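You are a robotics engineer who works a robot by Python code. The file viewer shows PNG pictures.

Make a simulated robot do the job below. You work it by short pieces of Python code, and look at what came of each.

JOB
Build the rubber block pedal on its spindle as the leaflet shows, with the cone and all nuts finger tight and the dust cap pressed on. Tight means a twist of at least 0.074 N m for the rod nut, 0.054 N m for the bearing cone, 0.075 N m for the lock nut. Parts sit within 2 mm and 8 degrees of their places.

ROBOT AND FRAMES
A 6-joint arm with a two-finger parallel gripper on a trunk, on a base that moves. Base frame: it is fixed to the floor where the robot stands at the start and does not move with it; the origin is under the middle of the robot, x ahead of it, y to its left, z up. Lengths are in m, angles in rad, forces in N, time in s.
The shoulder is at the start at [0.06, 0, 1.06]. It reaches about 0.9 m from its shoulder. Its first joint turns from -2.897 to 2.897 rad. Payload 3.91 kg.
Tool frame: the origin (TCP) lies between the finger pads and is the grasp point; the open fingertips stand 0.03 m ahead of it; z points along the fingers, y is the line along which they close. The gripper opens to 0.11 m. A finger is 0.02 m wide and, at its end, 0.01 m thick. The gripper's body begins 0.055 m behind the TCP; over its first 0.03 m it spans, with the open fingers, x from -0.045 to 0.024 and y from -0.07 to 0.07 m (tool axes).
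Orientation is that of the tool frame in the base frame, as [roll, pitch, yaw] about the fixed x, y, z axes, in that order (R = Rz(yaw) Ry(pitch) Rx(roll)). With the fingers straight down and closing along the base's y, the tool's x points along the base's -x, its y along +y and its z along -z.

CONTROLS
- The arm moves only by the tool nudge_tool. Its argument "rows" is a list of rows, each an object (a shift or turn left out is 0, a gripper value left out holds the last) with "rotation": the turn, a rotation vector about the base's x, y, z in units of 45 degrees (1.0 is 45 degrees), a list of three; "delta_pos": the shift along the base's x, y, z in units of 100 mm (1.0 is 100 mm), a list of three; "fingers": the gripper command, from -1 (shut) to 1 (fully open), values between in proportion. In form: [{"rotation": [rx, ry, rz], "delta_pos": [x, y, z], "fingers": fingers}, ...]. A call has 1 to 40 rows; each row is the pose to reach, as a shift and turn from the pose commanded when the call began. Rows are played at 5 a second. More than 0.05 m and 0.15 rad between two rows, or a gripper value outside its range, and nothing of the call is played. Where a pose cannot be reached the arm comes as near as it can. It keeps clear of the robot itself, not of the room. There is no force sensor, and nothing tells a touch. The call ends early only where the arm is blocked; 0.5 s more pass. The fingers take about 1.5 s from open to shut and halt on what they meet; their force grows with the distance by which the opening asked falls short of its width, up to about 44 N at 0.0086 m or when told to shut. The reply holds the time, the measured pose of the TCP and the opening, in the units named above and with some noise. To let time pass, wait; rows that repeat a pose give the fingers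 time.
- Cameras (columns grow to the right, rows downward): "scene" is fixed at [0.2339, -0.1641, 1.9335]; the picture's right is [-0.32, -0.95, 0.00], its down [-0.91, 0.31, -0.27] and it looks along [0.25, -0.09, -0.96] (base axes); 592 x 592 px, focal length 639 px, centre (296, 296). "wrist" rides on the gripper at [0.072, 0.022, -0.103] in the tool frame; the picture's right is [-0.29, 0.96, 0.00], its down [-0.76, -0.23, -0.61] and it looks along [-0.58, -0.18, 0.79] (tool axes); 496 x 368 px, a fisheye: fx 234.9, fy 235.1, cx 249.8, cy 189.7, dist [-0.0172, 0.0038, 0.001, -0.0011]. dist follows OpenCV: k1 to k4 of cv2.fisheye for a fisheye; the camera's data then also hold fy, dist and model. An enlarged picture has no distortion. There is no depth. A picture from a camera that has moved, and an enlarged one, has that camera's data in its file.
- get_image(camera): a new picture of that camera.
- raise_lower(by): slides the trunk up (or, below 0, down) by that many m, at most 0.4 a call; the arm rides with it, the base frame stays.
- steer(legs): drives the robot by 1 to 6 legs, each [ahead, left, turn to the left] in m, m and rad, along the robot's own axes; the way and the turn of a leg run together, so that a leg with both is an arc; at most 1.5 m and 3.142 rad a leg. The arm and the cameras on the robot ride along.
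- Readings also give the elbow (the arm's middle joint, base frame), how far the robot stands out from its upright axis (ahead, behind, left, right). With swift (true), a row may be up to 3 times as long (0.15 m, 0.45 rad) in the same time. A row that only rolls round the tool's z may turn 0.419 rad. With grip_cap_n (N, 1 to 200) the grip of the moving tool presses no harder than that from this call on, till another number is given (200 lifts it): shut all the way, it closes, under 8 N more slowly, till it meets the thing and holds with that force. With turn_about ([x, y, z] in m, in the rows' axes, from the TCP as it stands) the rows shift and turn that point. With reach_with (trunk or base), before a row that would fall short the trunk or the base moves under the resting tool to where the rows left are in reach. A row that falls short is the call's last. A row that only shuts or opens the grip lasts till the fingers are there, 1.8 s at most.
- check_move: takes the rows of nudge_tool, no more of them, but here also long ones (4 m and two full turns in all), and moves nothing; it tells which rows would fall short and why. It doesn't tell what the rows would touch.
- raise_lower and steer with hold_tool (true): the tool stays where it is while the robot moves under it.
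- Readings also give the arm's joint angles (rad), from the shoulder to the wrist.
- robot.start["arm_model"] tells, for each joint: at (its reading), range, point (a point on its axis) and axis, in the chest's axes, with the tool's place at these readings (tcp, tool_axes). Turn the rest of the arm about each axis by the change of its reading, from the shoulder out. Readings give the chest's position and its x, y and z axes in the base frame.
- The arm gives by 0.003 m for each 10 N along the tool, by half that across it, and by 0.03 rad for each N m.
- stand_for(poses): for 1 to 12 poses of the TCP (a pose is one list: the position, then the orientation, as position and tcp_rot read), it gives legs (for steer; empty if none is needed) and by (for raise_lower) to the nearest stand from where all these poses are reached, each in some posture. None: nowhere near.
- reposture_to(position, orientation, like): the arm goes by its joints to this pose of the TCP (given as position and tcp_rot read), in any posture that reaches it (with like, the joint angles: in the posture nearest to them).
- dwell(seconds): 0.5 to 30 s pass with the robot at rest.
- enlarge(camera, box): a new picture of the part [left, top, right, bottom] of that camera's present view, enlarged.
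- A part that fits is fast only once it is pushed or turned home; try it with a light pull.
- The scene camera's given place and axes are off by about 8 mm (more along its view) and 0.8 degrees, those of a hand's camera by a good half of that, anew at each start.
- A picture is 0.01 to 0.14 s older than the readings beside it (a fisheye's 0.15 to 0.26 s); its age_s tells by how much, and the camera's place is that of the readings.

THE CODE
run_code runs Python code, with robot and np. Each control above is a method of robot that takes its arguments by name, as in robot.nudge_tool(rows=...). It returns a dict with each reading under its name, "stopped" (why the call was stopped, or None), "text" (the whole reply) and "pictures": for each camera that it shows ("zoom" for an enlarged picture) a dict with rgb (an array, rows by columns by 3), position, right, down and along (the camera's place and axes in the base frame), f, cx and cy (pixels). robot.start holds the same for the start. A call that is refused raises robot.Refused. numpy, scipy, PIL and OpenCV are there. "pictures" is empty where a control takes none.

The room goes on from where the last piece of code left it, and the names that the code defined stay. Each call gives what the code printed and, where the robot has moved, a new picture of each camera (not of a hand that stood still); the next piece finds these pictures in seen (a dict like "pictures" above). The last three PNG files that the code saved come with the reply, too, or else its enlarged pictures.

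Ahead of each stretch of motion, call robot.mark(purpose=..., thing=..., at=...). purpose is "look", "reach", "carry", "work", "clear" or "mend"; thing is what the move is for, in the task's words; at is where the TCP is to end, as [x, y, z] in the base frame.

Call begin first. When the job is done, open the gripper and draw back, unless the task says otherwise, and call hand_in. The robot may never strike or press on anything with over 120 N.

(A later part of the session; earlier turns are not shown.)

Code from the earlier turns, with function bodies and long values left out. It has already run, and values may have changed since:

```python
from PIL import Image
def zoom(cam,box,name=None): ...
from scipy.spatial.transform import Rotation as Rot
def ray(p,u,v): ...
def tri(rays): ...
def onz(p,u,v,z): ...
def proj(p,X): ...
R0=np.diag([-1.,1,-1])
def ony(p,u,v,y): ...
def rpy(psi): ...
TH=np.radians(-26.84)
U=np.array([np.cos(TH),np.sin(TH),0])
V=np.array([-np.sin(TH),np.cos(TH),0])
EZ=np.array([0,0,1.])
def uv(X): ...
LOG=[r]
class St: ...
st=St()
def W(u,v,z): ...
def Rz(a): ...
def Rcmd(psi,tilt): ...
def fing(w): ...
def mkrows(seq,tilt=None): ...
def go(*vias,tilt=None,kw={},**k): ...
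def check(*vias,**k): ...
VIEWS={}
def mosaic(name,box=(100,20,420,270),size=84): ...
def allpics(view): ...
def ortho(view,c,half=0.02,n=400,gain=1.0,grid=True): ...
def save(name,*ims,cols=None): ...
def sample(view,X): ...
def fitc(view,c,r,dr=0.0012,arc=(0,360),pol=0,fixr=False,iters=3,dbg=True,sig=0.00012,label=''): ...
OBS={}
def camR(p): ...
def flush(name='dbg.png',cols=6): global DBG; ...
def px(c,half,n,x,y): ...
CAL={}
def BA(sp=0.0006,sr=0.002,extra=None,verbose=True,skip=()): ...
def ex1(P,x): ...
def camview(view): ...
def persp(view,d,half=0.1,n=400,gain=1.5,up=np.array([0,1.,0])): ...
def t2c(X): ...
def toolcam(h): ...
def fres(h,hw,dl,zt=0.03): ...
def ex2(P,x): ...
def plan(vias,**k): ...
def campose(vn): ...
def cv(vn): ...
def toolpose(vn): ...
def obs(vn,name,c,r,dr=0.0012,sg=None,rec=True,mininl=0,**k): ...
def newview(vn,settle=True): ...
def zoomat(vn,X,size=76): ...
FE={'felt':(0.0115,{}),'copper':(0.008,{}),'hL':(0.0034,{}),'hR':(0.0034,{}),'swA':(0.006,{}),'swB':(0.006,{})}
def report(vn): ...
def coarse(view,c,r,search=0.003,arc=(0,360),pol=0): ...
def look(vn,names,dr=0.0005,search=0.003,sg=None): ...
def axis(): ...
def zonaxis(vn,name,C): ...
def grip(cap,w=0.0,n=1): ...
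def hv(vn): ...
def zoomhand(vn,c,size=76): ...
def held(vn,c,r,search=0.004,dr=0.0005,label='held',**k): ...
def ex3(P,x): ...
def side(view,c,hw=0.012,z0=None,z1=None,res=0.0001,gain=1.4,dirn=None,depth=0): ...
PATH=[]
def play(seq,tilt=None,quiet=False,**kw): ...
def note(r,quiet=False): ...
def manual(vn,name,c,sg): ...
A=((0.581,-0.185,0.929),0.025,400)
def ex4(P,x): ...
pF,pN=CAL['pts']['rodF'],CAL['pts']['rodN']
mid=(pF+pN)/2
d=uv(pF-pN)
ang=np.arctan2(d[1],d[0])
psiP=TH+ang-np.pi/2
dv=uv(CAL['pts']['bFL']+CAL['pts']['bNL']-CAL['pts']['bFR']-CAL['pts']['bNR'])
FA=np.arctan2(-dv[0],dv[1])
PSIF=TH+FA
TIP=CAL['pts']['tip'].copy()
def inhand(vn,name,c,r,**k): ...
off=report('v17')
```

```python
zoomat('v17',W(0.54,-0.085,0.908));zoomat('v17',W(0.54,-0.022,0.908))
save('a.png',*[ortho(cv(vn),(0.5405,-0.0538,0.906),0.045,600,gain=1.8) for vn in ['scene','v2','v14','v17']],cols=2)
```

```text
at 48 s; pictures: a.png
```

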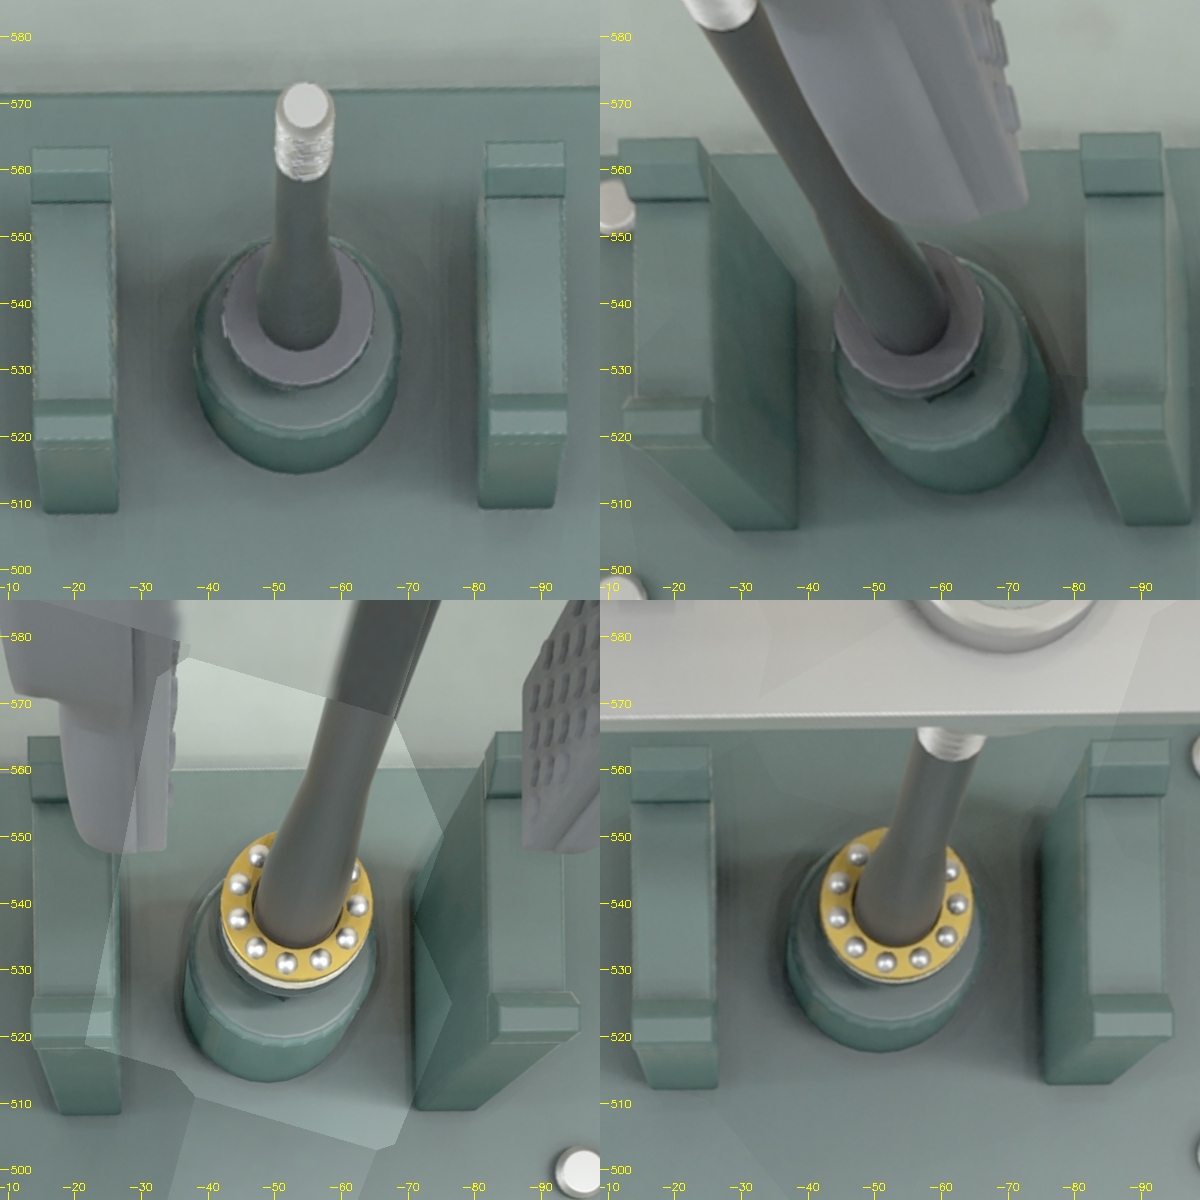

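```python
TIP=CAL['pts']['tip'].copy()
xy=np.r_[TIP[:2],0]+0.0006*U-0.0001*V-W(0.0002,0.0002,0)
r=go((xy+1.09*EZ,None,None),(xy+0.986*EZ,None,None),vmax=0.016,rad=0.003)
newview('v18');look('v18',['bFL','bFR','bNL','bNR','tip'])
rays={'L':inhand('v18','L',(0,0.031,0.0143),0.002,dr=0.0002,fixr=True,search=0.002),'R':inhand('v18','R',(0,-0.031,0.0143),0.002,dr=0.0002,fixr=True,search=0.002),'B':inhand('v18','B',(0,0,-0.0662),0.0069,dr=0.0003,search=0.002,arc=(70,290))}
flush()
BA(extra=ex4,sp=0.0008,verbose=False);off=report('v18')
Image.fromarray(zoom('wrist',[180,60,320,200])['rgb']).save('b.png')
```

```text
t 49.8 cmd uvz [ 0.5409 -0.054   0.986 ] psi-TH 0.7 err mm [0.3 1.8 0.8] rot mrad [-0.6 -1.   0.4] w 0.068 q7 -0.07 trunk 0.09
t 50.3 cmd uvz [ 0.5409 -0.054   0.986 ] psi-TH 0.7 err mm [0.4 1.8 0.7] rot mrad [-0.6 -1.   0.4] w 0.068 q7 -0.068 trunk 0.09
v18 bFL [574.04   6.06 864.7 ] D 8.09 inl 0.66 SKIP
v18 bFR [ 571.64 -114.76  864.68] D 8.34 inl 0.40 SKIP
v18 bNL [506.15   5.14 864.71] D 8.02 inl 0.79 
v18 bNR [ 507.56 -112.39  864.69] D 7.79 inl 0.97 
v18 tip [ 540.47  -53.53 1006.9 ] D 5.88 inl 0.89 
L [-0.21 31.05 14.3 ] D 4.00 inl 0.88
R [ -0.23 -30.76  14.3 ] D 4.00 inl 0.93
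B [ -0.43   0.09 -66.2 ] D 13.96 inl 0.99
v18 true [540.39 -53.41 985.65] true-cmd [-0.53  0.62 -0.35] true-read [-0.91 -1.18 -1.05] rot-cmd [-0.6 -4.4  0.2]
at 50 s; pictures: scene, wrist, dbg.png, b.png
```

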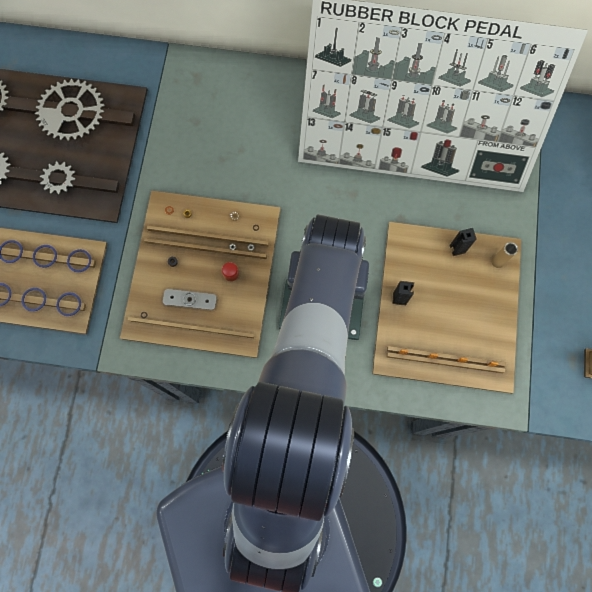

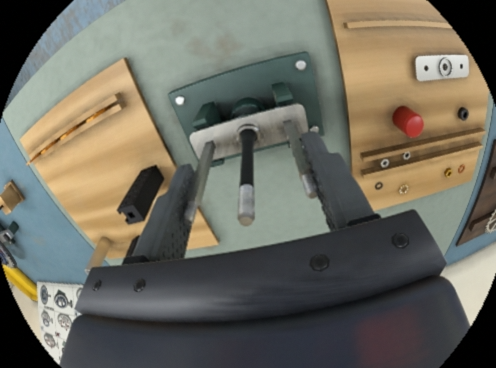

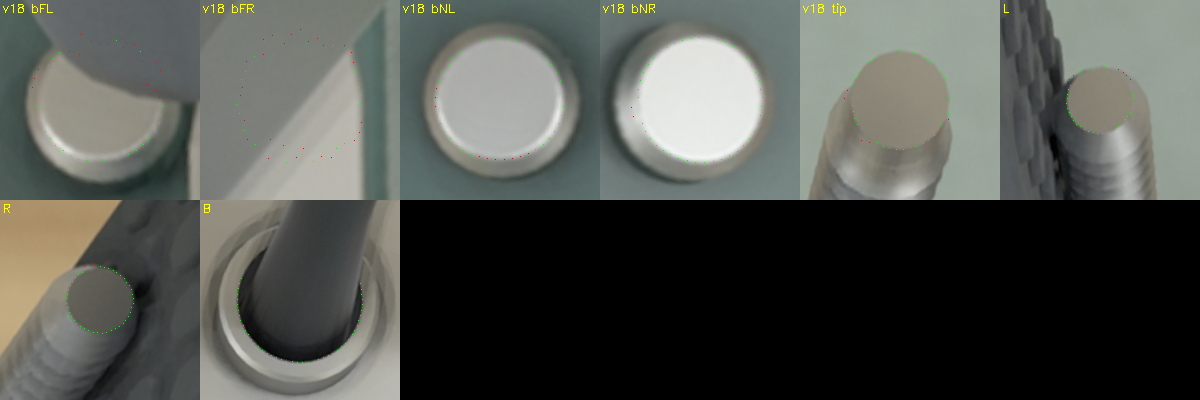

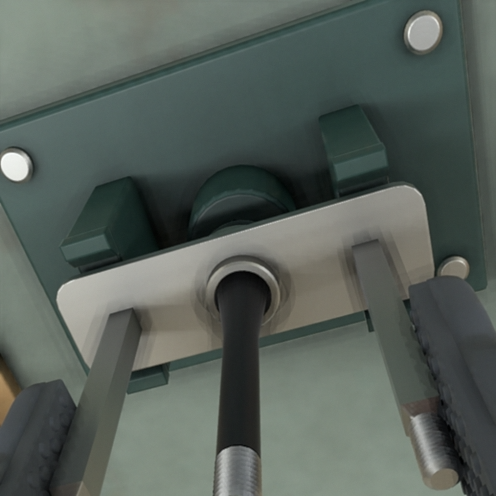

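```python
r=go((st.P+W(0.0002,-0.0004,0.9782-0.98565),None,None),vmax=0.004,ramp=1.5)
robot.mark(purpose='clear',thing='inner plate with rods',at=[float(x) for x in st.P])
r=play([(st.P.copy(),st.psi,0.084)])
newview('v19');look('v19',['bNL','bNR','tip'])
UF=Rz(FA)@U;VF=Rz(FA)@V
for k,s_ in [('rL',1),('rR',-1)]:
    FE[k]=(0.002,dict(fixr=True));CAL['pts'][k]=np.r_[TIP[:2],0.9935]+s_*0.031*VF
look('v19',['rL','rR'],dr=0.0002,search=0.002)
rods={k:CAL['pts'][k] for k in ['rL','rR']}
BA(extra=ex4,sp=0.0008,verbose=False);off=report('v19')
def ray_w(vn,k):
    p,R=campose(vn);return p,R@OBS[(vn,k)][0]
for z in [0.992,0.993,0.994]:
    q=[(lambda p,d:p+d*(z-p[2])/d[2])(*ray_w('v19',k)) for k in ['rL','rR']];print(z,uv(q[0]),uv(q[1]),np.linalg.norm(q[0]-q[1]),uv((q[0]+q[1])/2-CAL['pts']['tip'])*1000)
flush()
Image.fromarray(zoom('wrist',[180,60,320,200])['rgb']).save('b.png')
```

```text
t 51.2 cmd uvz [ 0.5411 -0.0544  0.9785] psi-TH 0.7 err mm [1.5 1.  2.3] rot mrad [ 0.4 -1.   1.4] w 0.068 q7 -0.072 trunk 0.09
t 51.9 cmd uvz [ 0.5411 -0.0544  0.9785] psi-TH 0.7 err mm [-0.3  0.9 -0.3] rot mrad [ 0.4 -1.   1.4] w 0.0844 q7 -0.072 trunk 0.09
t 52.4 cmd uvz [ 0.5411 -0.0544  0.9785] psi-TH 0.7 err mm [-0.2  1.  -0.1] rot mrad [ 0.4 -1.   1.4] w 0.0844 q7 -0.072 trunk 0.09
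v19 bNL [506.2    4.13 864.65] D 8.04 inl 0.78 
v19 bNR [ 507.85 -114.03  864.63] D 7.83 inl 0.96 
v19 tip [ 541.51  -54.5  1006.96] D 5.98 inl 0.83 
v19 rL [541.46 -23.66 993.5 ] D 4.00 inl 0.84 
v19 rR [542.33 -86.15 993.5 ] D 4.00 inl 0.88 
v19 true [540.32 -53.91 978.05] true-cmd [-0.8   0.52 -0.5 ] true-read [-0.58 -0.47 -0.35] rot-cmd [ 0.6 -5.8  1. ]
0.992 [ 0.5421 -0.0229  0.992 ] [ 0.5429 -0.0864  0.992 ] 0.0635064700768754 [  1.941   -0.8602 -15.0874]
0.993 [ 0.5412 -0.023   0.993 ] [ 0.542  -0.0857  0.993 ] 0.06271732535600073 [  1.0362  -0.5843 -14.0874]
0.994 [ 0.5403 -0.0231  0.994 ] [ 0.5411 -0.085   0.994 ] 0.06192818063512618 [  0.1314  -0.3085 -13.0874]
at 52 s; pictures: scene, wrist, dbg.png, b.png
```

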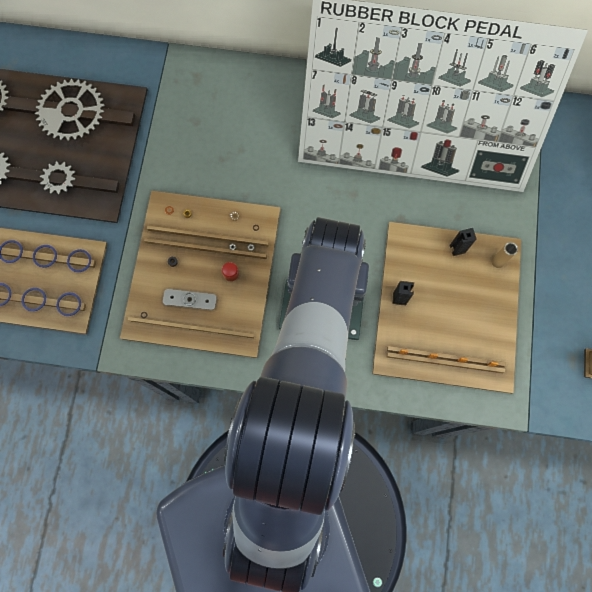

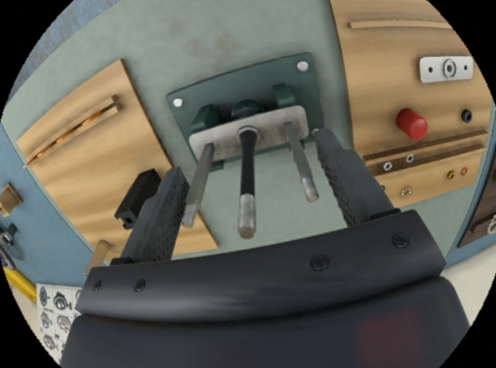

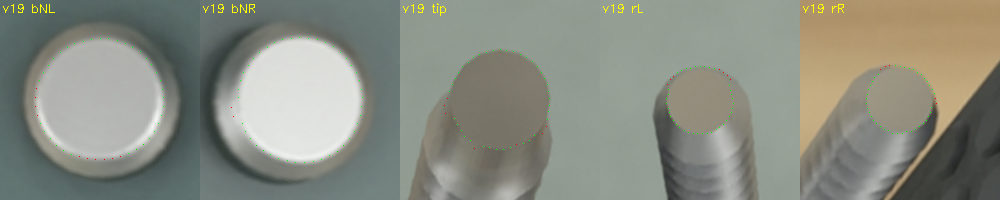

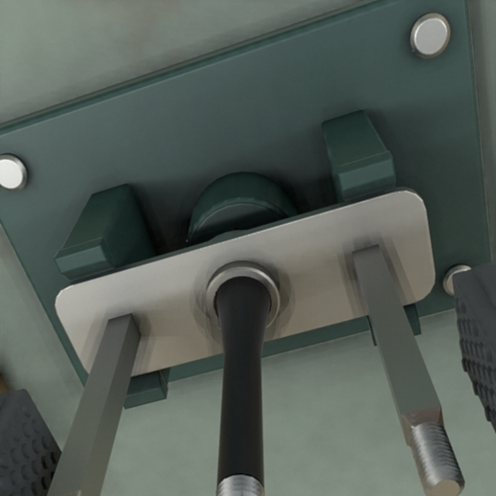

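```python
for k in ['rodF','rodN','boss']: FE.pop(k,None)
tb=CAL['pts']['tube'].copy();PSI90=PSIF-np.pi/2
robot.mark(purpose='reach',thing='barrel',at=[float(tb[0]),float(tb[1]),0.935])
top=st.P.copy();top[2]=1.07
r=go((top,None,None),(np.r_[tb[:2]+0.06*V[:2]-0.025*U[:2],1.05],PSI90+0.2,0.04),(np.r_[tb[:2],0.978],PSI90,None),rad=[0.025,0.05])
newview('v20');look('v20',['tube']);zoomat('v20',CAL['pts']['blkB']);zoomat('v20',CAL['pts']['blkA']);zoomat('v20',CAL['pts']['tube']-0.06*EZ)
flush()
save('a.png',ortho(cv('v20'),(0.688,-0.28,0.9297),0.025,400,gain=2),ortho(cv('v20'),(0.58,-0.185,0.9297),0.025,400,gain=2))
BA(extra=ex4,sp=0.0008,verbose=False);off=report('v20');print(uv(CAL['pts']['tube']))
```

```text
t 56.4 cmd uvz [ 0.6741 -0.3522  0.978 ] psi-TH -89.3 err mm [-0.9 -0.1  2.3] rot mrad [ 0.9  6.6 -3.8] w 0.0401 q7 0.993 trunk 0.09
t 56.9 cmd uvz [ 0.6741 -0.3522  0.978 ] psi-TH -89.3 err mm [-0.9  0.2  2.4] rot mrad [-1.   4.6 -3.8] w 0.0401 q7 0.991 trunk 0.09
v20 tube [ 674.34 -352.6   929.59] D 19.47 inl 0.90 
v20 true [ 672.16 -353.73  978.87] true-cmd [-1.94 -1.54  0.87] true-read [-0.99 -1.74 -1.53] rot-cmd [-4.1  3.5 -2.3]
[ 0.6742 -0.3523  0.9295]
at 57 s; pictures: scene, wrist, dbg.png, a.png
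```

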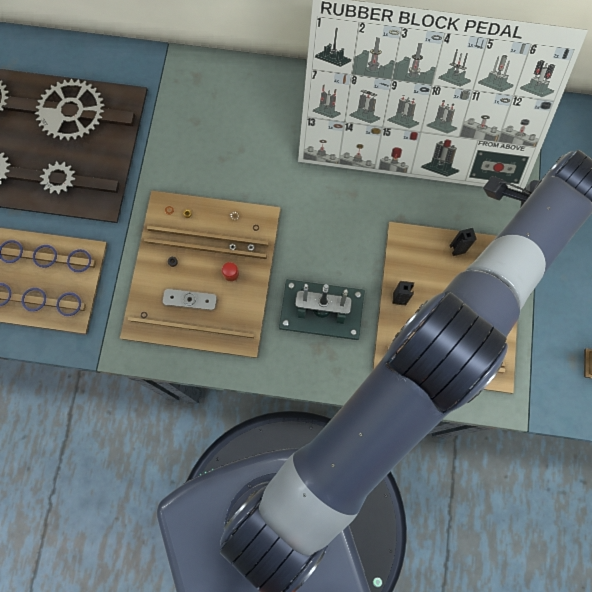

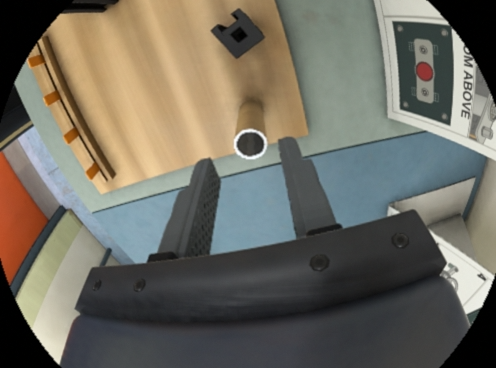

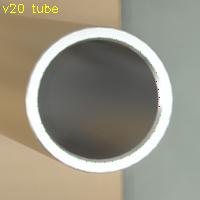

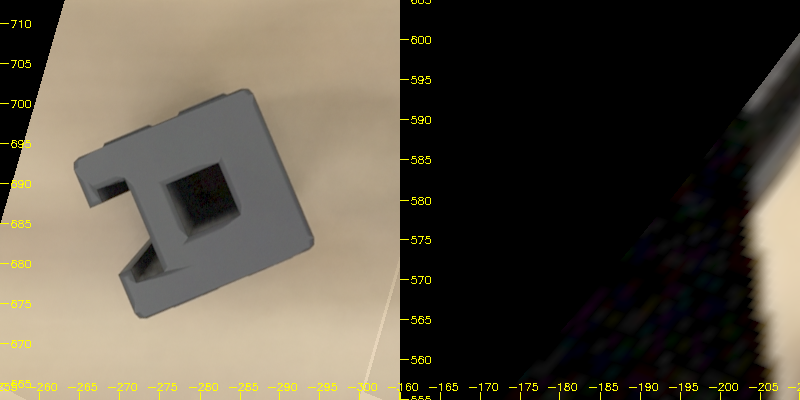

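```python
# the ortho above used the uncorrected pose of this view
_p=CAL['poses'].pop('v20');manual('v20','blkB',px((0.688,-0.28,0.9297),0.025,400,201,200),0.0005);CAL['poses']['v20']=_p
BA(extra=ex4,sp=0.0008,verbose=False);off=report('v20');tb=CAL['pts']['tube'].copy()
r=go((np.r_[tb[:2],0.966]-off,None,None),(np.r_[tb[:2],0.935]-off,None,None),vmax=0.015,rad=0.005)
r=grip(15)
newview('v21');zoomat('v21',CAL['pts']['blkB'])
def handpt(vn,X):
    P,R=toolpose(vn);q=R.T@(X-P);return np.array([-q[0],q[1],-q[2]])
print(handpt('v21',tb)*1000)
zoomhand('v21',(0,0,-0.005));zoomhand('v21',(0,0,-0.06))
held('v21',(0,0,-0.0055),0.0113,search=0.003,pol=-1,arc=(-50,50));held('v21',(0,0,-0.0055),0.0096,search=0.003,pol=1);flush()
Image.fromarray(zoom('wrist',[190,100,310,220])['rgb']).save('b.png')
```

```text
v20 true [ 672.21 -353.82  978.68] true-cmd [-1.88 -1.63  0.68] true-read [-0.93 -1.82 -1.72] rot-cmd [-4.1  3.5 -2.5]
t 58.3 cmd uvz [ 0.6761 -0.3507  0.9343] psi-TH -89.3 err mm [ 1.2 -0.6  0.3] rot mrad [ 0.9  6.6 -3.8] w 0.0401 q7 0.998 trunk 0.09
t 60.1 cmd uvz [ 0.6761 -0.3507  0.9343] psi-TH -89.3 err mm [ 1.5 -0.8  0.1] rot mrad [ 4.9  5.6 -1.8] w 0.0226 q7 0.995 trunk 0.09
t 60.6 cmd uvz [ 0.6761 -0.3507  0.9343] psi-TH -89.3 err mm [ 1.6 -0.8  0.1] rot mrad [ 4.9  5.6 -1.8] w 0.0226 q7 0.995 trunk 0.09
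[ 1.1012 -1.7401 -5.3833]
held [ 2.74 -0.49 -5.5 ] D 22.94 inl 1.00
held [ 2.37 -0.35 -5.5 ] D 19.10 inl 0.73
at 61 s; pictures: scene, wrist, dbg.png, b.png
```

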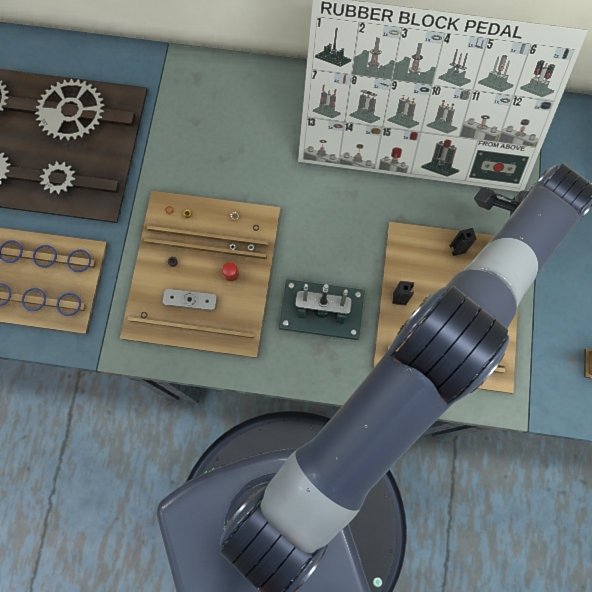

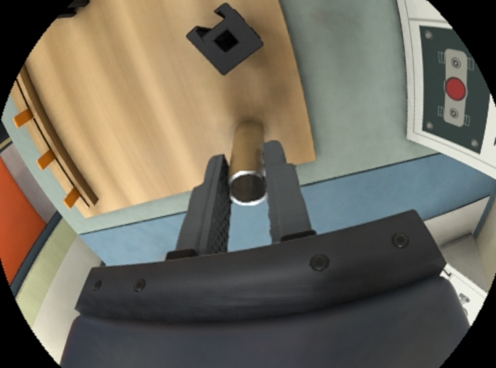

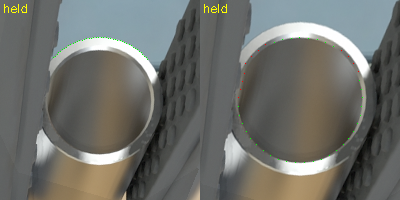

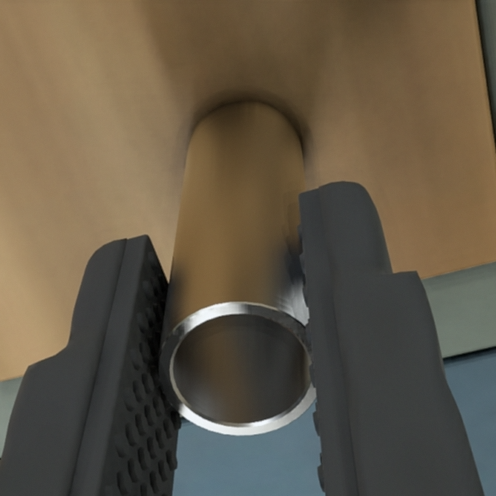

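```python
TIP=CAL['pts']['tip'].copy();FE.pop('tube')
robot.mark(purpose='carry',thing='barrel',at=[float(TIP[0]),float(TIP[1]),0.987])
xy=TIP[:2]+0.002*V[:2]
r=go((st.P+0.11*EZ,None,None),(np.r_[xy-0.08*V[:2]+0.02*U[:2],1.11],None,None),(np.r_[xy,1.102],None,None),rad=0.05,vmax=0.038)
newview('v22');look('v22',['bFL','bFR','bNL','bNR','rL','rR','tip'],dr=0.0003)
zoomhand('v22',(0,0,-0.005));zoomhand('v22',(0,0,-0.065))
held('v22',(0,0,-0.0055),0.0114,search=0.004,pol=0,arc=(-50,50));held('v22',(0.002,0,-0.0775),0.0115,search=0.004,arc=(110,270),fixr=True);flush()
BA(extra=ex4,sp=0.0008,verbose=False);off=report('v22')
Image.fromarray(zoom('wrist',[180,60,330,210])['rgb']).save('b.png')
```

```text
t 64.8 cmd uvz [ 0.5406 -0.0518  1.102 ] psi-TH -89.3 err mm [1.9 0.5 0.9] rot mrad [ 3.   2.6 -1.8] w 0.0226 q7 1.508 trunk 0.09
t 65.3 cmd uvz [ 0.5406 -0.0518  1.102 ] psi-TH -89.3 err mm [2.1 0.7 0.5] rot mrad [ 3.   2.6 -1.8] w 0.0226 q7 1.51 trunk 0.09
v22 bFL [574.39   5.63 864.65] D 7.88 inl 0.80 
v22 bFR [ 575.88 -112.01  864.63] D 7.81 inl 1.00 
v22 bNL [506.72   4.81 864.65] D 7.91 inl 0.86 
v22 bNR [ 509.56 -114.8   864.64] D 7.93 inl 0.52 SKIP
Traceback (most recent call last):
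  File "code48", line 6, in <module>
    newview('v22');look('v22',['bFL','bFR','bNL','bNR','rL','rR','tip'],dr=0.0003)
                   ~~~~^^^^^^^^^^^^^^^^^^^^^^^^^^^^^^^^^^^^^^^^^^^^^^^^^^^^^^^^^^^
  File "code26", line 17, in look
    if zoomat(vn,CAL['pts'][k]) is None: print(k,'out of view');continue
                 ~~~~~~~~~~^^^
KeyError: 'rL'
at 65 s; pictures: scene, wrist, 356_zoom.png, 357_zoom.png, 358_zoom.png
```

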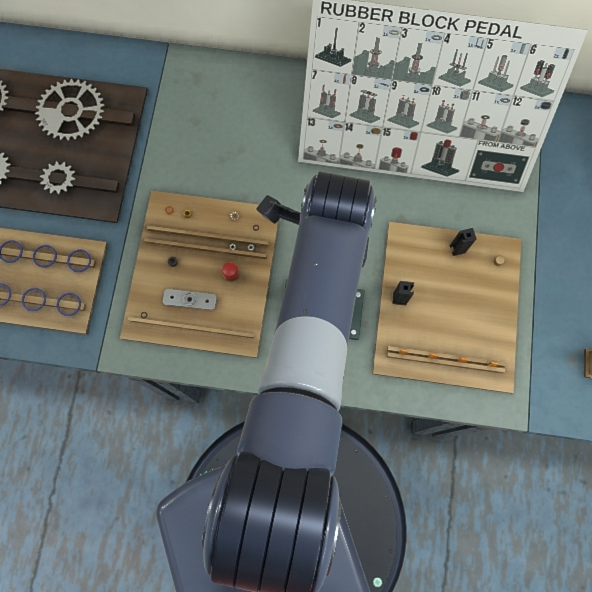

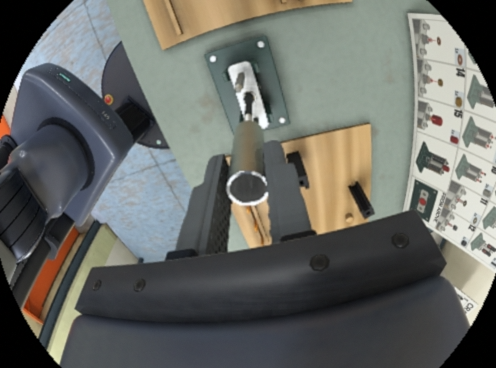

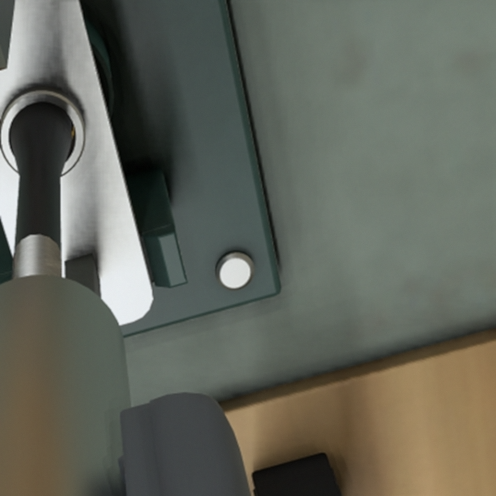

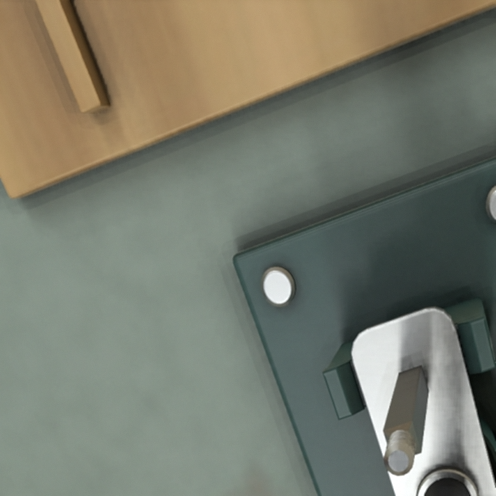

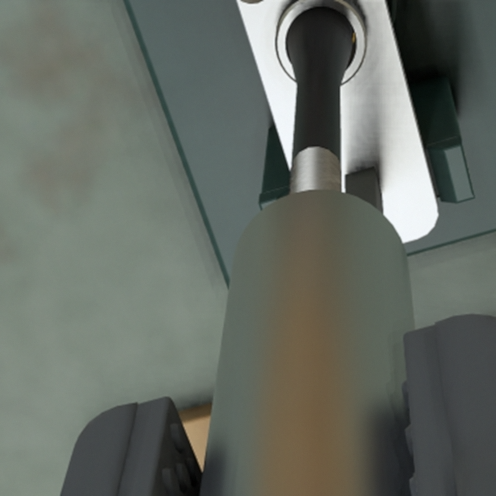

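```python
_BA=BA
def BA(**k):
    old=dict(CAL['pts']);k.setdefault('extra',ex4);k.setdefault('sp',0.0008);k.setdefault('verbose',False)
    _BA(**k)
    for kk,v in old.items(): CAL['pts'].setdefault(kk,v)
for k in ['rL','rR']: CAL['pts'][k]=(lambda p,d:p+d*(0.9939-p[2])/d[2])(*ray_w('v19',k))
look('v22',['rL'],dr=0.0002)
zoomhand('v22',(0,0,-0.005));zoomhand('v22',(0,0,-0.065))
held('v22',(0,0,-0.0055),0.0114,search=0.004,pol=0,arc=(-50,50));held('v22',(0.002,0,-0.0775),0.0115,search=0.004,arc=(110,270),fixr=True)
BA();off=report('v22')
FE['boss2']=(0.0069,dict(arc=(-20,200)));CAL['pts']['boss2']=np.r_[TIP[:2],0.9133]
for vn in ['v19','v22']:
    obs(vn,'boss2',uv(CAL['pts']['boss2']),0.0069,dr=0.0006,arc=(-20,200) if vn=='v22' else (70,290))
    obs(vn,'boss2o',uv(CAL['pts']['boss2']),0.0088,dr=0.0006,arc=(-20,200) if vn=='v22' else (70,290),rec=False)
flush()
Image.fromarray(zoom('wrist',[180,60,330,210])['rgb']).save('b.png')
```

```text
v22 rL [540.87 -23.7  993.9 ] D 4.00 inl 0.32 SKIP
held [ 2.81 -0.46 -5.5 ] D 22.91 inl 0.98
held [  1.89  -0.2  -77.5 ] D 23.00 inl 0.78
v22 true [ 542.    -51.63 1101.83] true-cmd [ 1.42  0.16 -0.17] true-read [-0.72 -0.57 -0.67] rot-cmd [-0.5  1.2 -1.9]
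v19 boss2 [540.39 -53.91 913.3 ] D 12.90 inl 0.58 
v19 boss2o [540.34 -53.78 913.3 ] D 17.30 inl 0.51 
v22 boss2 [540.82 -54.1  913.3 ] D 13.90 inl 0.98 
v22 boss2o [540.62 -53.69 913.3 ] D 17.47 inl 0.66
at 65 s; pictures: dbg.png, b.png
```

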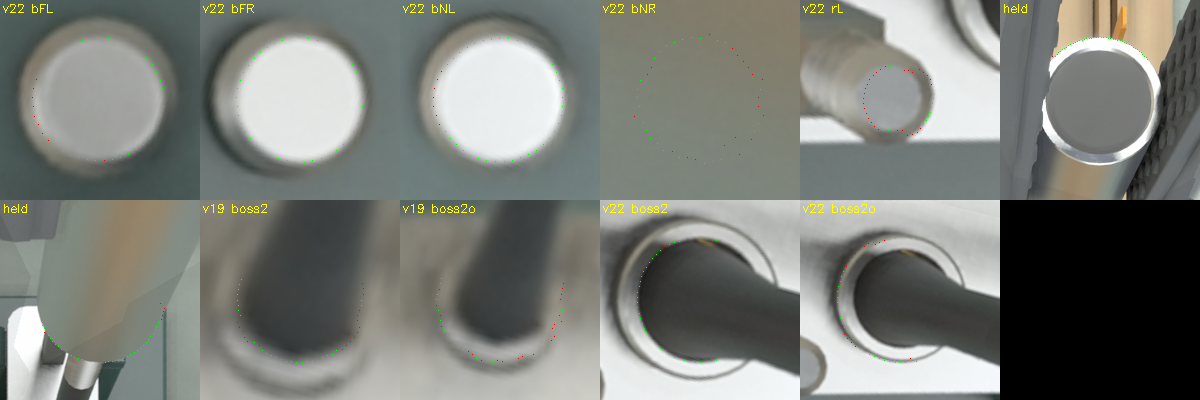

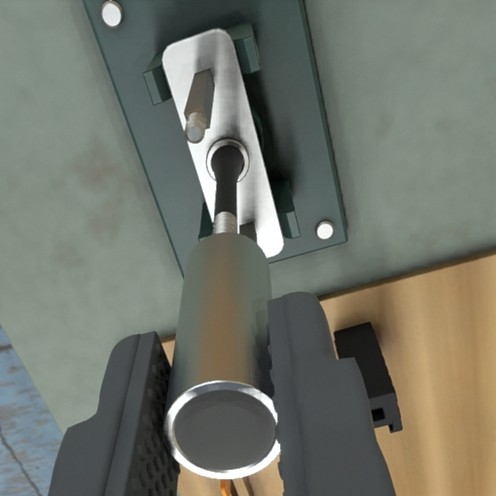

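```python
OBS.pop(('v19','boss2'))
def h2w(P,R,c): return P+R@np.array([-c[0],c[1],-c[2]])
def aim(vn,c,target):
    """commanded TCP that brings hand point c to target, going by view vn"""
    P,R=toolpose(vn);return VIEWS[vn]['rec']['cP']+(target-h2w(P,R,c))
B2=W(0.5407,-0.05405,0.9133);foot=(0.0019,-0.0002,-0.0775)
t=aim('v22',foot,B2+0.003*EZ)
r=go((np.r_[t[:2],1.088],None,None),(t,None,None),vmax=0.018,rad=0.003)
newview('v23');look('v23',['bFL','bFR','bNL','bNR','tip'],dr=0.0003);look('v23',['rL'],dr=0.0002)
zoomhand('v23',(0,0,-0.075))
held('v23',(0,0,-0.0055),0.0114,search=0.004,pol=0,arc=(-50,50));foot,_=held('v23',(0.002,0,-0.0775),0.0115,search=0.002,arc=(110,270),fixr=True)
BA();off=report('v23');flush()
print(uv(h2w(*toolpose('v23'),foot))*1000)
Image.fromarray(zoom('wrist',[205,85,290,170])['rgb']).save('b.png')
```

```text
t 67.5 cmd uvz [ 0.5396 -0.0523  0.994 ] psi-TH -89.3 err mm [-0.1  0.8  1.3] rot mrad [ 3.   2.6 -1.8] w 0.0226 q7 1.506 trunk 0.09
t 68.0 cmd uvz [ 0.5396 -0.0523  0.994 ] psi-TH -89.3 err mm [-0.   0.8  1.1] rot mrad [ 3.   2.6 -1.8] w 0.0226 q7 1.506 trunk 0.09
v23 bFL [573.39   5.93 864.61] D 7.77 inl 0.77 
v23 bFR [ 574.87 -111.09  864.59] D 7.73 inl 1.00 
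v23 bNL [506.04   5.13 864.61] D 7.96 inl 0.80 
v23 bNR [ 504.86 -114.92  864.6 ] D 7.66 inl 0.44 SKIP
v23 tip [ 540.7   -51.96 1007.01] D 5.81 inl 1.00 
v23 rL [540.33 -22.12 993.9 ] D 4.00 inl 0.63 SKIP
held [ 2.52 -0.42 -5.5 ] D 20.20 inl 0.59
held [  1.47  -1.2  -77.5 ] D 23.00 inl 0.41
v23 true [539.01 -51.93 993.95] true-cmd [-0.54  0.34 -0.02] true-read [-0.54 -0.49 -1.15] rot-cmd [-1.9  1.4 -1. ]
[537.7174 -53.5575 916.4556]
at 68 s; pictures: scene, wrist, dbg.png, b.png
```

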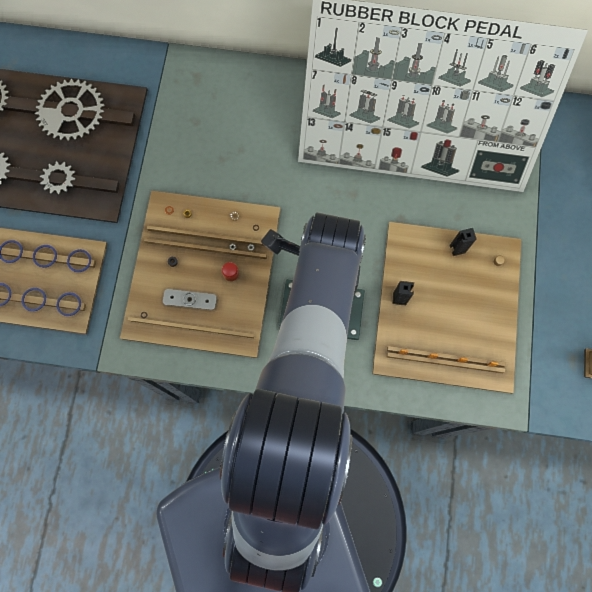

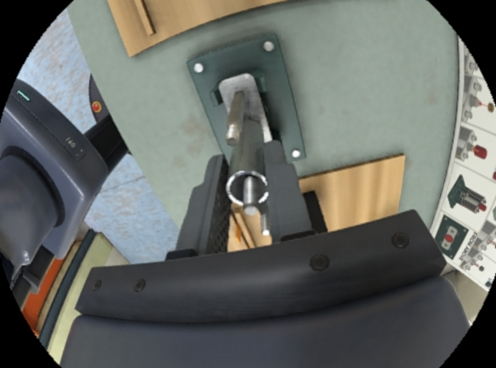

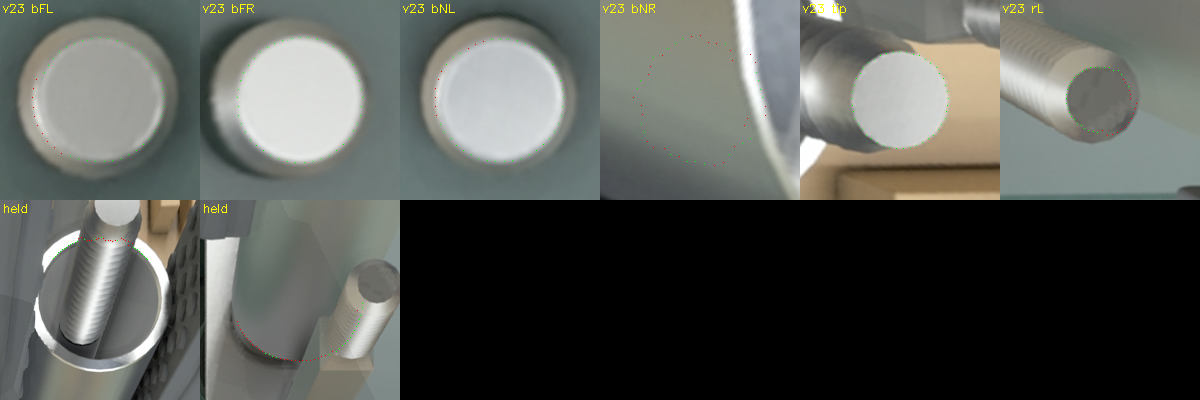

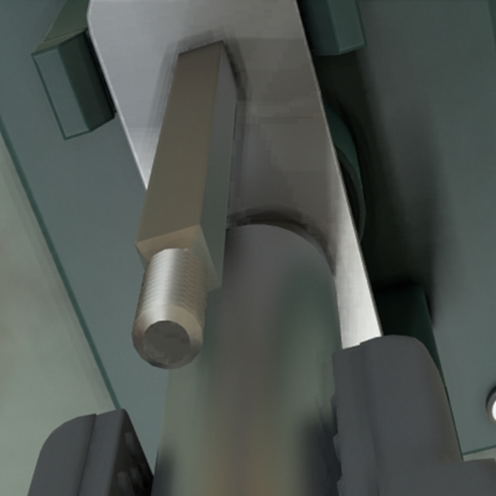

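```python
AM=robot.start['arm_model'];JI=[0,1,3,4,5,6];CH=np.mean([l['chest position'] for l in LOG[3:]],0);print(CH,np.std([l['chest position'] for l in LOG[3:]],0))
def fk(q):
    R=np.eye(3);t=np.zeros(3);ax=[];pt=[]
    for qi,j in zip(q,JI):
        a=np.array(AM['axis'][j]);a/=np.linalg.norm(a);p=np.array(AM['point'][j])
        ax.append(R@a);pt.append(R@p+t)
        Rj=Rot.from_rotvec(a*(qi-AM['at'][j])).as_matrix();t=R@(p-Rj@p)+t;R=R@Rj
    P=R@np.array(AM['tcp'])+t;Rt=R@R0
    J=np.array([np.r_[np.cross(a,P-p),a] for a,p in zip(ax,pt)]).T
    return P+CH,Rt,J
def ik(P,R,q):
    q=np.array(q,float)
    for i in range(20):
        p,r_,J=fk(q);e=np.r_[P-p,Rot.from_matrix(R@r_.T).as_rotvec()]
        q+=np.clip(np.linalg.solve(J,e),-0.4,0.4)
        if np.abs(e).max()<1e-7: break
    return q
q=np.array(VIEWS['v13']['rec']['joint angles'])[JI];QP=[]
for P,psi,ti in PATH: q=ik(P,Rcmd(psi,ti),q);QP.append(q)
QP=np.array(QP)
for vn in VIEWS:
    if vn not in CAL['poses'] or vn in('scene','v0','v1'): continue
    rec=VIEWS[vn]['rec'];qr=np.array(rec['joint angles'])[JI];qc=ik(rec['cP'],Rcmd(rec['cpsi'],rec['ctilt']),qr);qt=ik(*toolpose(vn),qr)
    s=''
    if 'ipath' in rec:
        Q=QP[:rec['ipath']];z=Q[0].copy()
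        for x in Q: z=np.clip(z,x-0.002,x+0.002)
        s=np.round((z-Q[-1])*500,1)
    print('%4s'%vn,'true',np.round((qt-qc)*1000,1),'read',np.round((qr-qc)*1000,1),s)
```

```text
[ 0.0823 -0.1075  1.0591] [0.0003 0.0006 0.0008]
  v2 true [ 2.5 -6.1  6.1 -0.  -6.2 -2.9] read [-5.5 -3.3  5.4 -2.9 -3.9  7.2] 
 v3b true [-2.3  2.9 -6.3 -0.9  3.7  0.3] read [-3.4  5.  -9.4 -0.2  7.3  0.8] 
  v4 true [-1.  -0.5 -1.5 -0.2  2.  -1.2] read [-2.9  2.1 -5.3 -0.2  6.2 -1.7] 
  v5 true [-0.5 -2.1  0.7 -0.1  2.8 -1.7] read [-2.2 -0.9 -5.4  1.8  7.2 -3.4] 
  v6 true [-1.2 -1.6 -0.3 -2.1  0.6  5.3] read [-2.2  1.1 -5.4 -0.2  3.2  3.6] 
  v7 true [ 1.8 -1.2  0.6 -0.3  1.5  0.9] read [-0.2  0.5 -3.5  1.8  5.  -0.4] 
  v8 true [ 1.3  1.7  4.   0.1 -4.9 -0.1] read [-4.8  2.4  1.   0.  -2.4  5.1] 
  v9 true [ 0.2  1.8  1.8 -0.4 -4.9  1.3] read [-4.1  5.8 -3.6  0.   0.8  5.4] 
 v10 true [-0.7  0.7  1.3 -1.  -3.1  3.2] read [-6.1  3.8 -3.6  0.   2.8  7.4] 
 v11 true [ 1.4  0.   0.4 -0.6  1.8  1.1] read [ 1.1 -0.9 -2.9  1.9  4.7  0.3] 
 v12 true [ 0.5 -2.2  4.7 -2.3 -3.9  2.6] read [-0.8 -0.9 -0.5 -2.1  2.4  3.2] 
 v13 true [-1.4  0.5 -6.3 -2.1  6.1  3.4] read [-5.9  1.5 -8.4 -2.   8.   7.2] 
 v14 true [ 0.5  4.  -3.3 -0.8 -0.2  0.8] read [-5.4  6.5 -5.9 -1.9  2.4  5.7] [-0.3 -1.  -1.   0.   1.   0.3]
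 v15 true [-4.3  2.2 -0.6 -7.5 -2.6  8.2] read [-9.3 -0.2  2.5 -4.9 -2.8 10.5] [-1. -1. -1.  0.  1. -1.]
 v17 true [-1.3 -1.4  2.1 -0.2 -3.5  0.7] read [-5.8  2.8 -1.5  0.  -0.3  3.6] [ 1.  1. -1. -0.  1. -1.]
 v18 true [-1.6 -2.1  4.7 -0.3 -6.6  1.4] read [-7.3 -0.6  0.1  0.  -2.5  6. ] [ 0.8 -1.  -1.   0.   1.  -0.8]
 v19 true [-0.6 -3.2  7.2  1.3 -9.7 -1.1] read [-5.3 -1.6  3.4  2.1 -5.8  3.1] [ 0.2 -1.  -1.   0.   1.  -0.3]
 v20 true [ 2.1 -2.3  2.5 -5.5  0.5  1.8] read [-2.6 -7.8  5.5 -3.3  0.6  3.7] [-1.  -1.   1.  -0.2  1.  -1. ]
 v22 true [-1.   4.5 -4.3 -0.7  1.   3. ] read [-5.5  6.9 -6.6  1.2 -0.7  7.8] [ 1.   1.  -1.  -0.4  1.  -1. ]
 v23 true [-1.9 -0.6  1.  -2.4  1.   4.3] read [-4.9  2.7 -2.   1.1 -0.2  5.3] [ 0.3 -1.  -1.  -0.5  1.  -0.2]
at 68 s; pictures: none, as the robot has not moved
```

```python
foot=(0.0019,-0.0002,-0.0775)
t=aim('v23',foot,B2+0.0015*EZ)
seq=plan([(t,None,None)],vmax=0.003,ramp=1)+[(t-k*EZ,st.psi,st.w) for k in (0.0,0.0015,0.003,0.0045,0.0058)]
r=play(seq)
newview('v24');look('v24',['bFL','bFR','bNL','tip'],dr=0.0003)
zoomhand('v24',(0,0,-0.075));zoomhand('v24',(0,0,-0.005))
held('v24',(0.0028,-0.00046,-0.0055),0.0114,search=0,dr=0.0008,pol=-1,arc=(100,260))
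held('v22',(0.0028,-0.00046,-0.0055),0.0114,search=0,dr=0.0008,pol=-1,arc=(100,260))
BA();off=report('v24');flush()
print(uv(h2w(*toolpose('v24'),foot))*1000)
Image.fromarray(zoom('wrist',[205,85,290,170])['rgb']).save('b.png')
```

```text
t 69.6 cmd uvz [ 0.5415 -0.0523  0.9865] psi-TH -89.3 err mm [0.9 1.  0.7] rot mrad [ 3.   2.6 -1.8] w 0.0226 q7 1.506 trunk 0.09
t 70.1 cmd uvz [ 0.5415 -0.0523  0.9865] psi-TH -89.3 err mm [0.8 1.1 0.8] rot mrad [ 3.   2.6 -1.8] w 0.0226 q7 1.506 trunk 0.09
v24 bFL [573.99   4.94 864.53] D 7.76 inl 0.78 
v24 bFR [ 575.47 -112.3   864.5 ] D 7.76 inl 1.00 
v24 bNL [506.59   4.1  864.51] D 7.99 inl 0.83 
v24 tip [ 541.43  -53.23 1006.98] D 5.82 inl 0.96 
held [ 1.79 -0.34 -5.5 ] D 21.89 inl 0.76
held [ 1.49 -0.25 -5.5 ] D 21.32 inl 0.64
v24 true [541.67 -52.59 986.81] true-cmd [ 0.13 -0.25  0.29] true-read [-0.7  -1.34 -0.49] rot-cmd [-1.3  1.8 -1.8]
[541.348  -54.5883 909.3157]
at 70 s; pictures: scene, wrist, dbg.png, b.png
```

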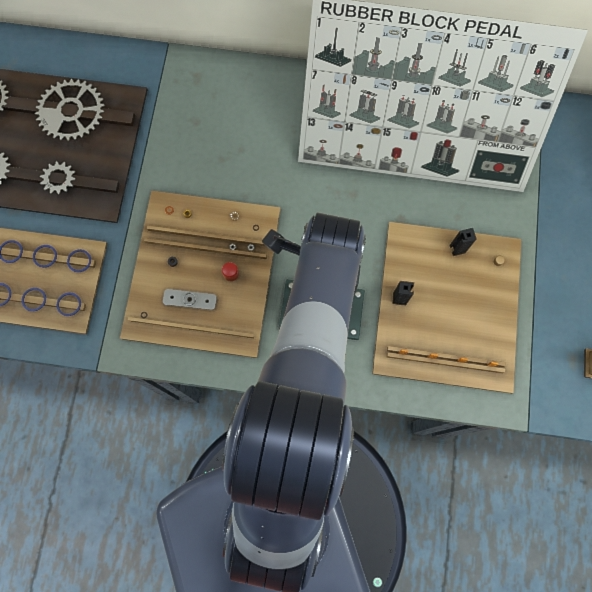

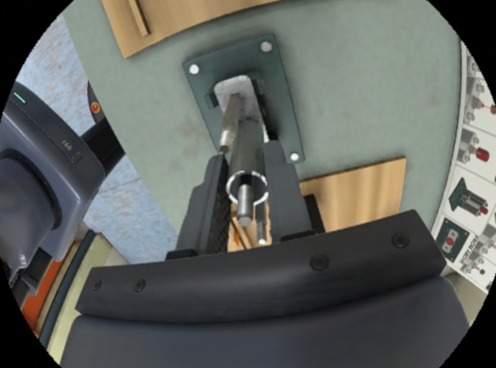

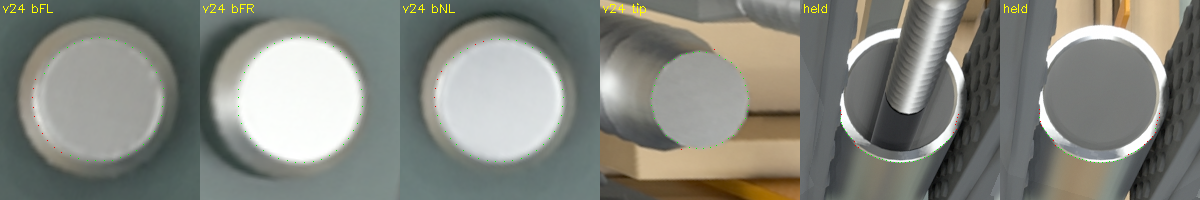

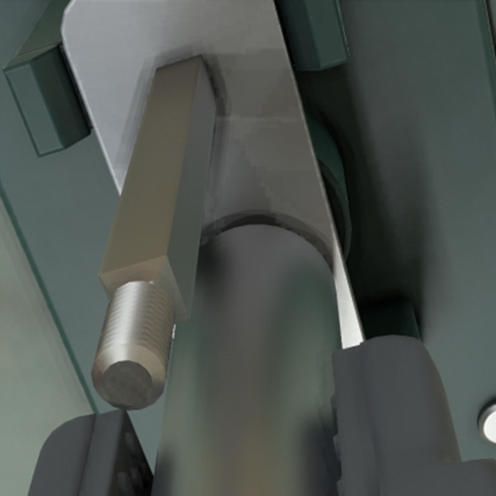

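```python
robot.mark(purpose='clear',thing='barrel',at=[float(x) for x in st.P])
r=play([(st.P.copy(),st.psi,0.04)])
newview('v25');look('v25',['bFL','bFR','bNL','tip'],dr=0.0003);zoomhand('v25',(0,0,-0.005));zoomhand('v25',(0,0,-0.075))
BA();off=report('v25')
obs('v25','tubeTop',(0.5407,-0.054,0.9813),0.0114,dr=0.0012,pol=-1,arc=(-190,10),rec=False)
obs('v25','tubeTop',(0.5407,-0.054,0.9813),0.0095,dr=0.001,pol=1,arc=(0,180),rec=False)
flush()
bA=CAL['pts']['blkA'].copy();psiA=TH-np.pi/2+np.radians(1.8)
robot.mark(purpose='reach',thing='rubber block',at=[float(bA[0]),float(bA[1]),0.935])
top=st.P.copy();top[2]=1.065
r=go((top,None,None),(np.r_[bA[:2],1.05],psiA,None),(np.r_[bA[:2],0.978],None,None),rad=[0.02,0.04])
newview('v26');zoomat('v26',bA);zoomat('v26',bA-0.06*EZ);zoomat('v26',CAL['pts']['blkB']);look('v26',['bFR','bNR'],dr=0.0003);DBG=[]
save('a.png',ortho(cv('v26'),uv(bA),0.025,500,gain=2),ortho(cv('v26'),uv(CAL['pts']['blkB']),0.025,500,gain=2))
```

```text
t 70.7 cmd uvz [ 0.5415 -0.0523  0.9865] psi-TH -89.3 err mm [0.2 1.1 0.5] rot mrad [ 3.   2.6 -1.8] w 0.0404 q7 1.506 trunk 0.09
t 71.2 cmd uvz [ 0.5415 -0.0523  0.9865] psi-TH -89.3 err mm [0.2 1.1 0.5] rot mrad [ 3.   2.6 -1.8] w 0.0404 q7 1.506 trunk 0.09
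v25 bFL [574.05   4.88 864.45] D 7.79 inl 0.77 
v25 bFR [ 572.69 -109.85  864.41] D 7.93 inl 0.50 SKIP
v25 bNL [506.63   4.04 864.41] D 7.99 inl 0.81 
v25 tip [ 541.43  -53.34 1006.94] D 5.82 inl 0.97 
v25 true [541.02 -52.61 986.38] true-cmd [-0.51 -0.27 -0.13] true-read [-0.76 -1.41 -0.62] rot-cmd [-1.1  2.3 -2. ]
v25 tubeTop [541.28 -53.46 981.3 ] D 22.39 inl 0.82 
v25 tubeTop [541.27 -53.45 981.3 ] D 19.34 inl 1.00 
t 73.4 cmd uvz [ 0.58   -0.1848  0.978 ] psi-TH -88.2 err mm [ 0.1  0.6 -1.4] rot mrad [-4.   0.3 -3.8] w 0.0404 q7 1.187 trunk 0.09
t 73.9 cmd uvz [ 0.58   -0.1848  0.978 ] psi-TH -88.2 err mm [ 0.2  0.7 -1.2] rot mrad [-4.   0.3 -3.8] w 0.0404 q7 1.187 trunk 0.09
v26 bFR [ 575.89 -112.52  864.33] D 7.86 inl 0.84 
v26 bNR [ 507.85 -113.22  864.36] D 8.11 inl 1.00
at 74 s; pictures: scene, wrist, dbg.png, a.png
```

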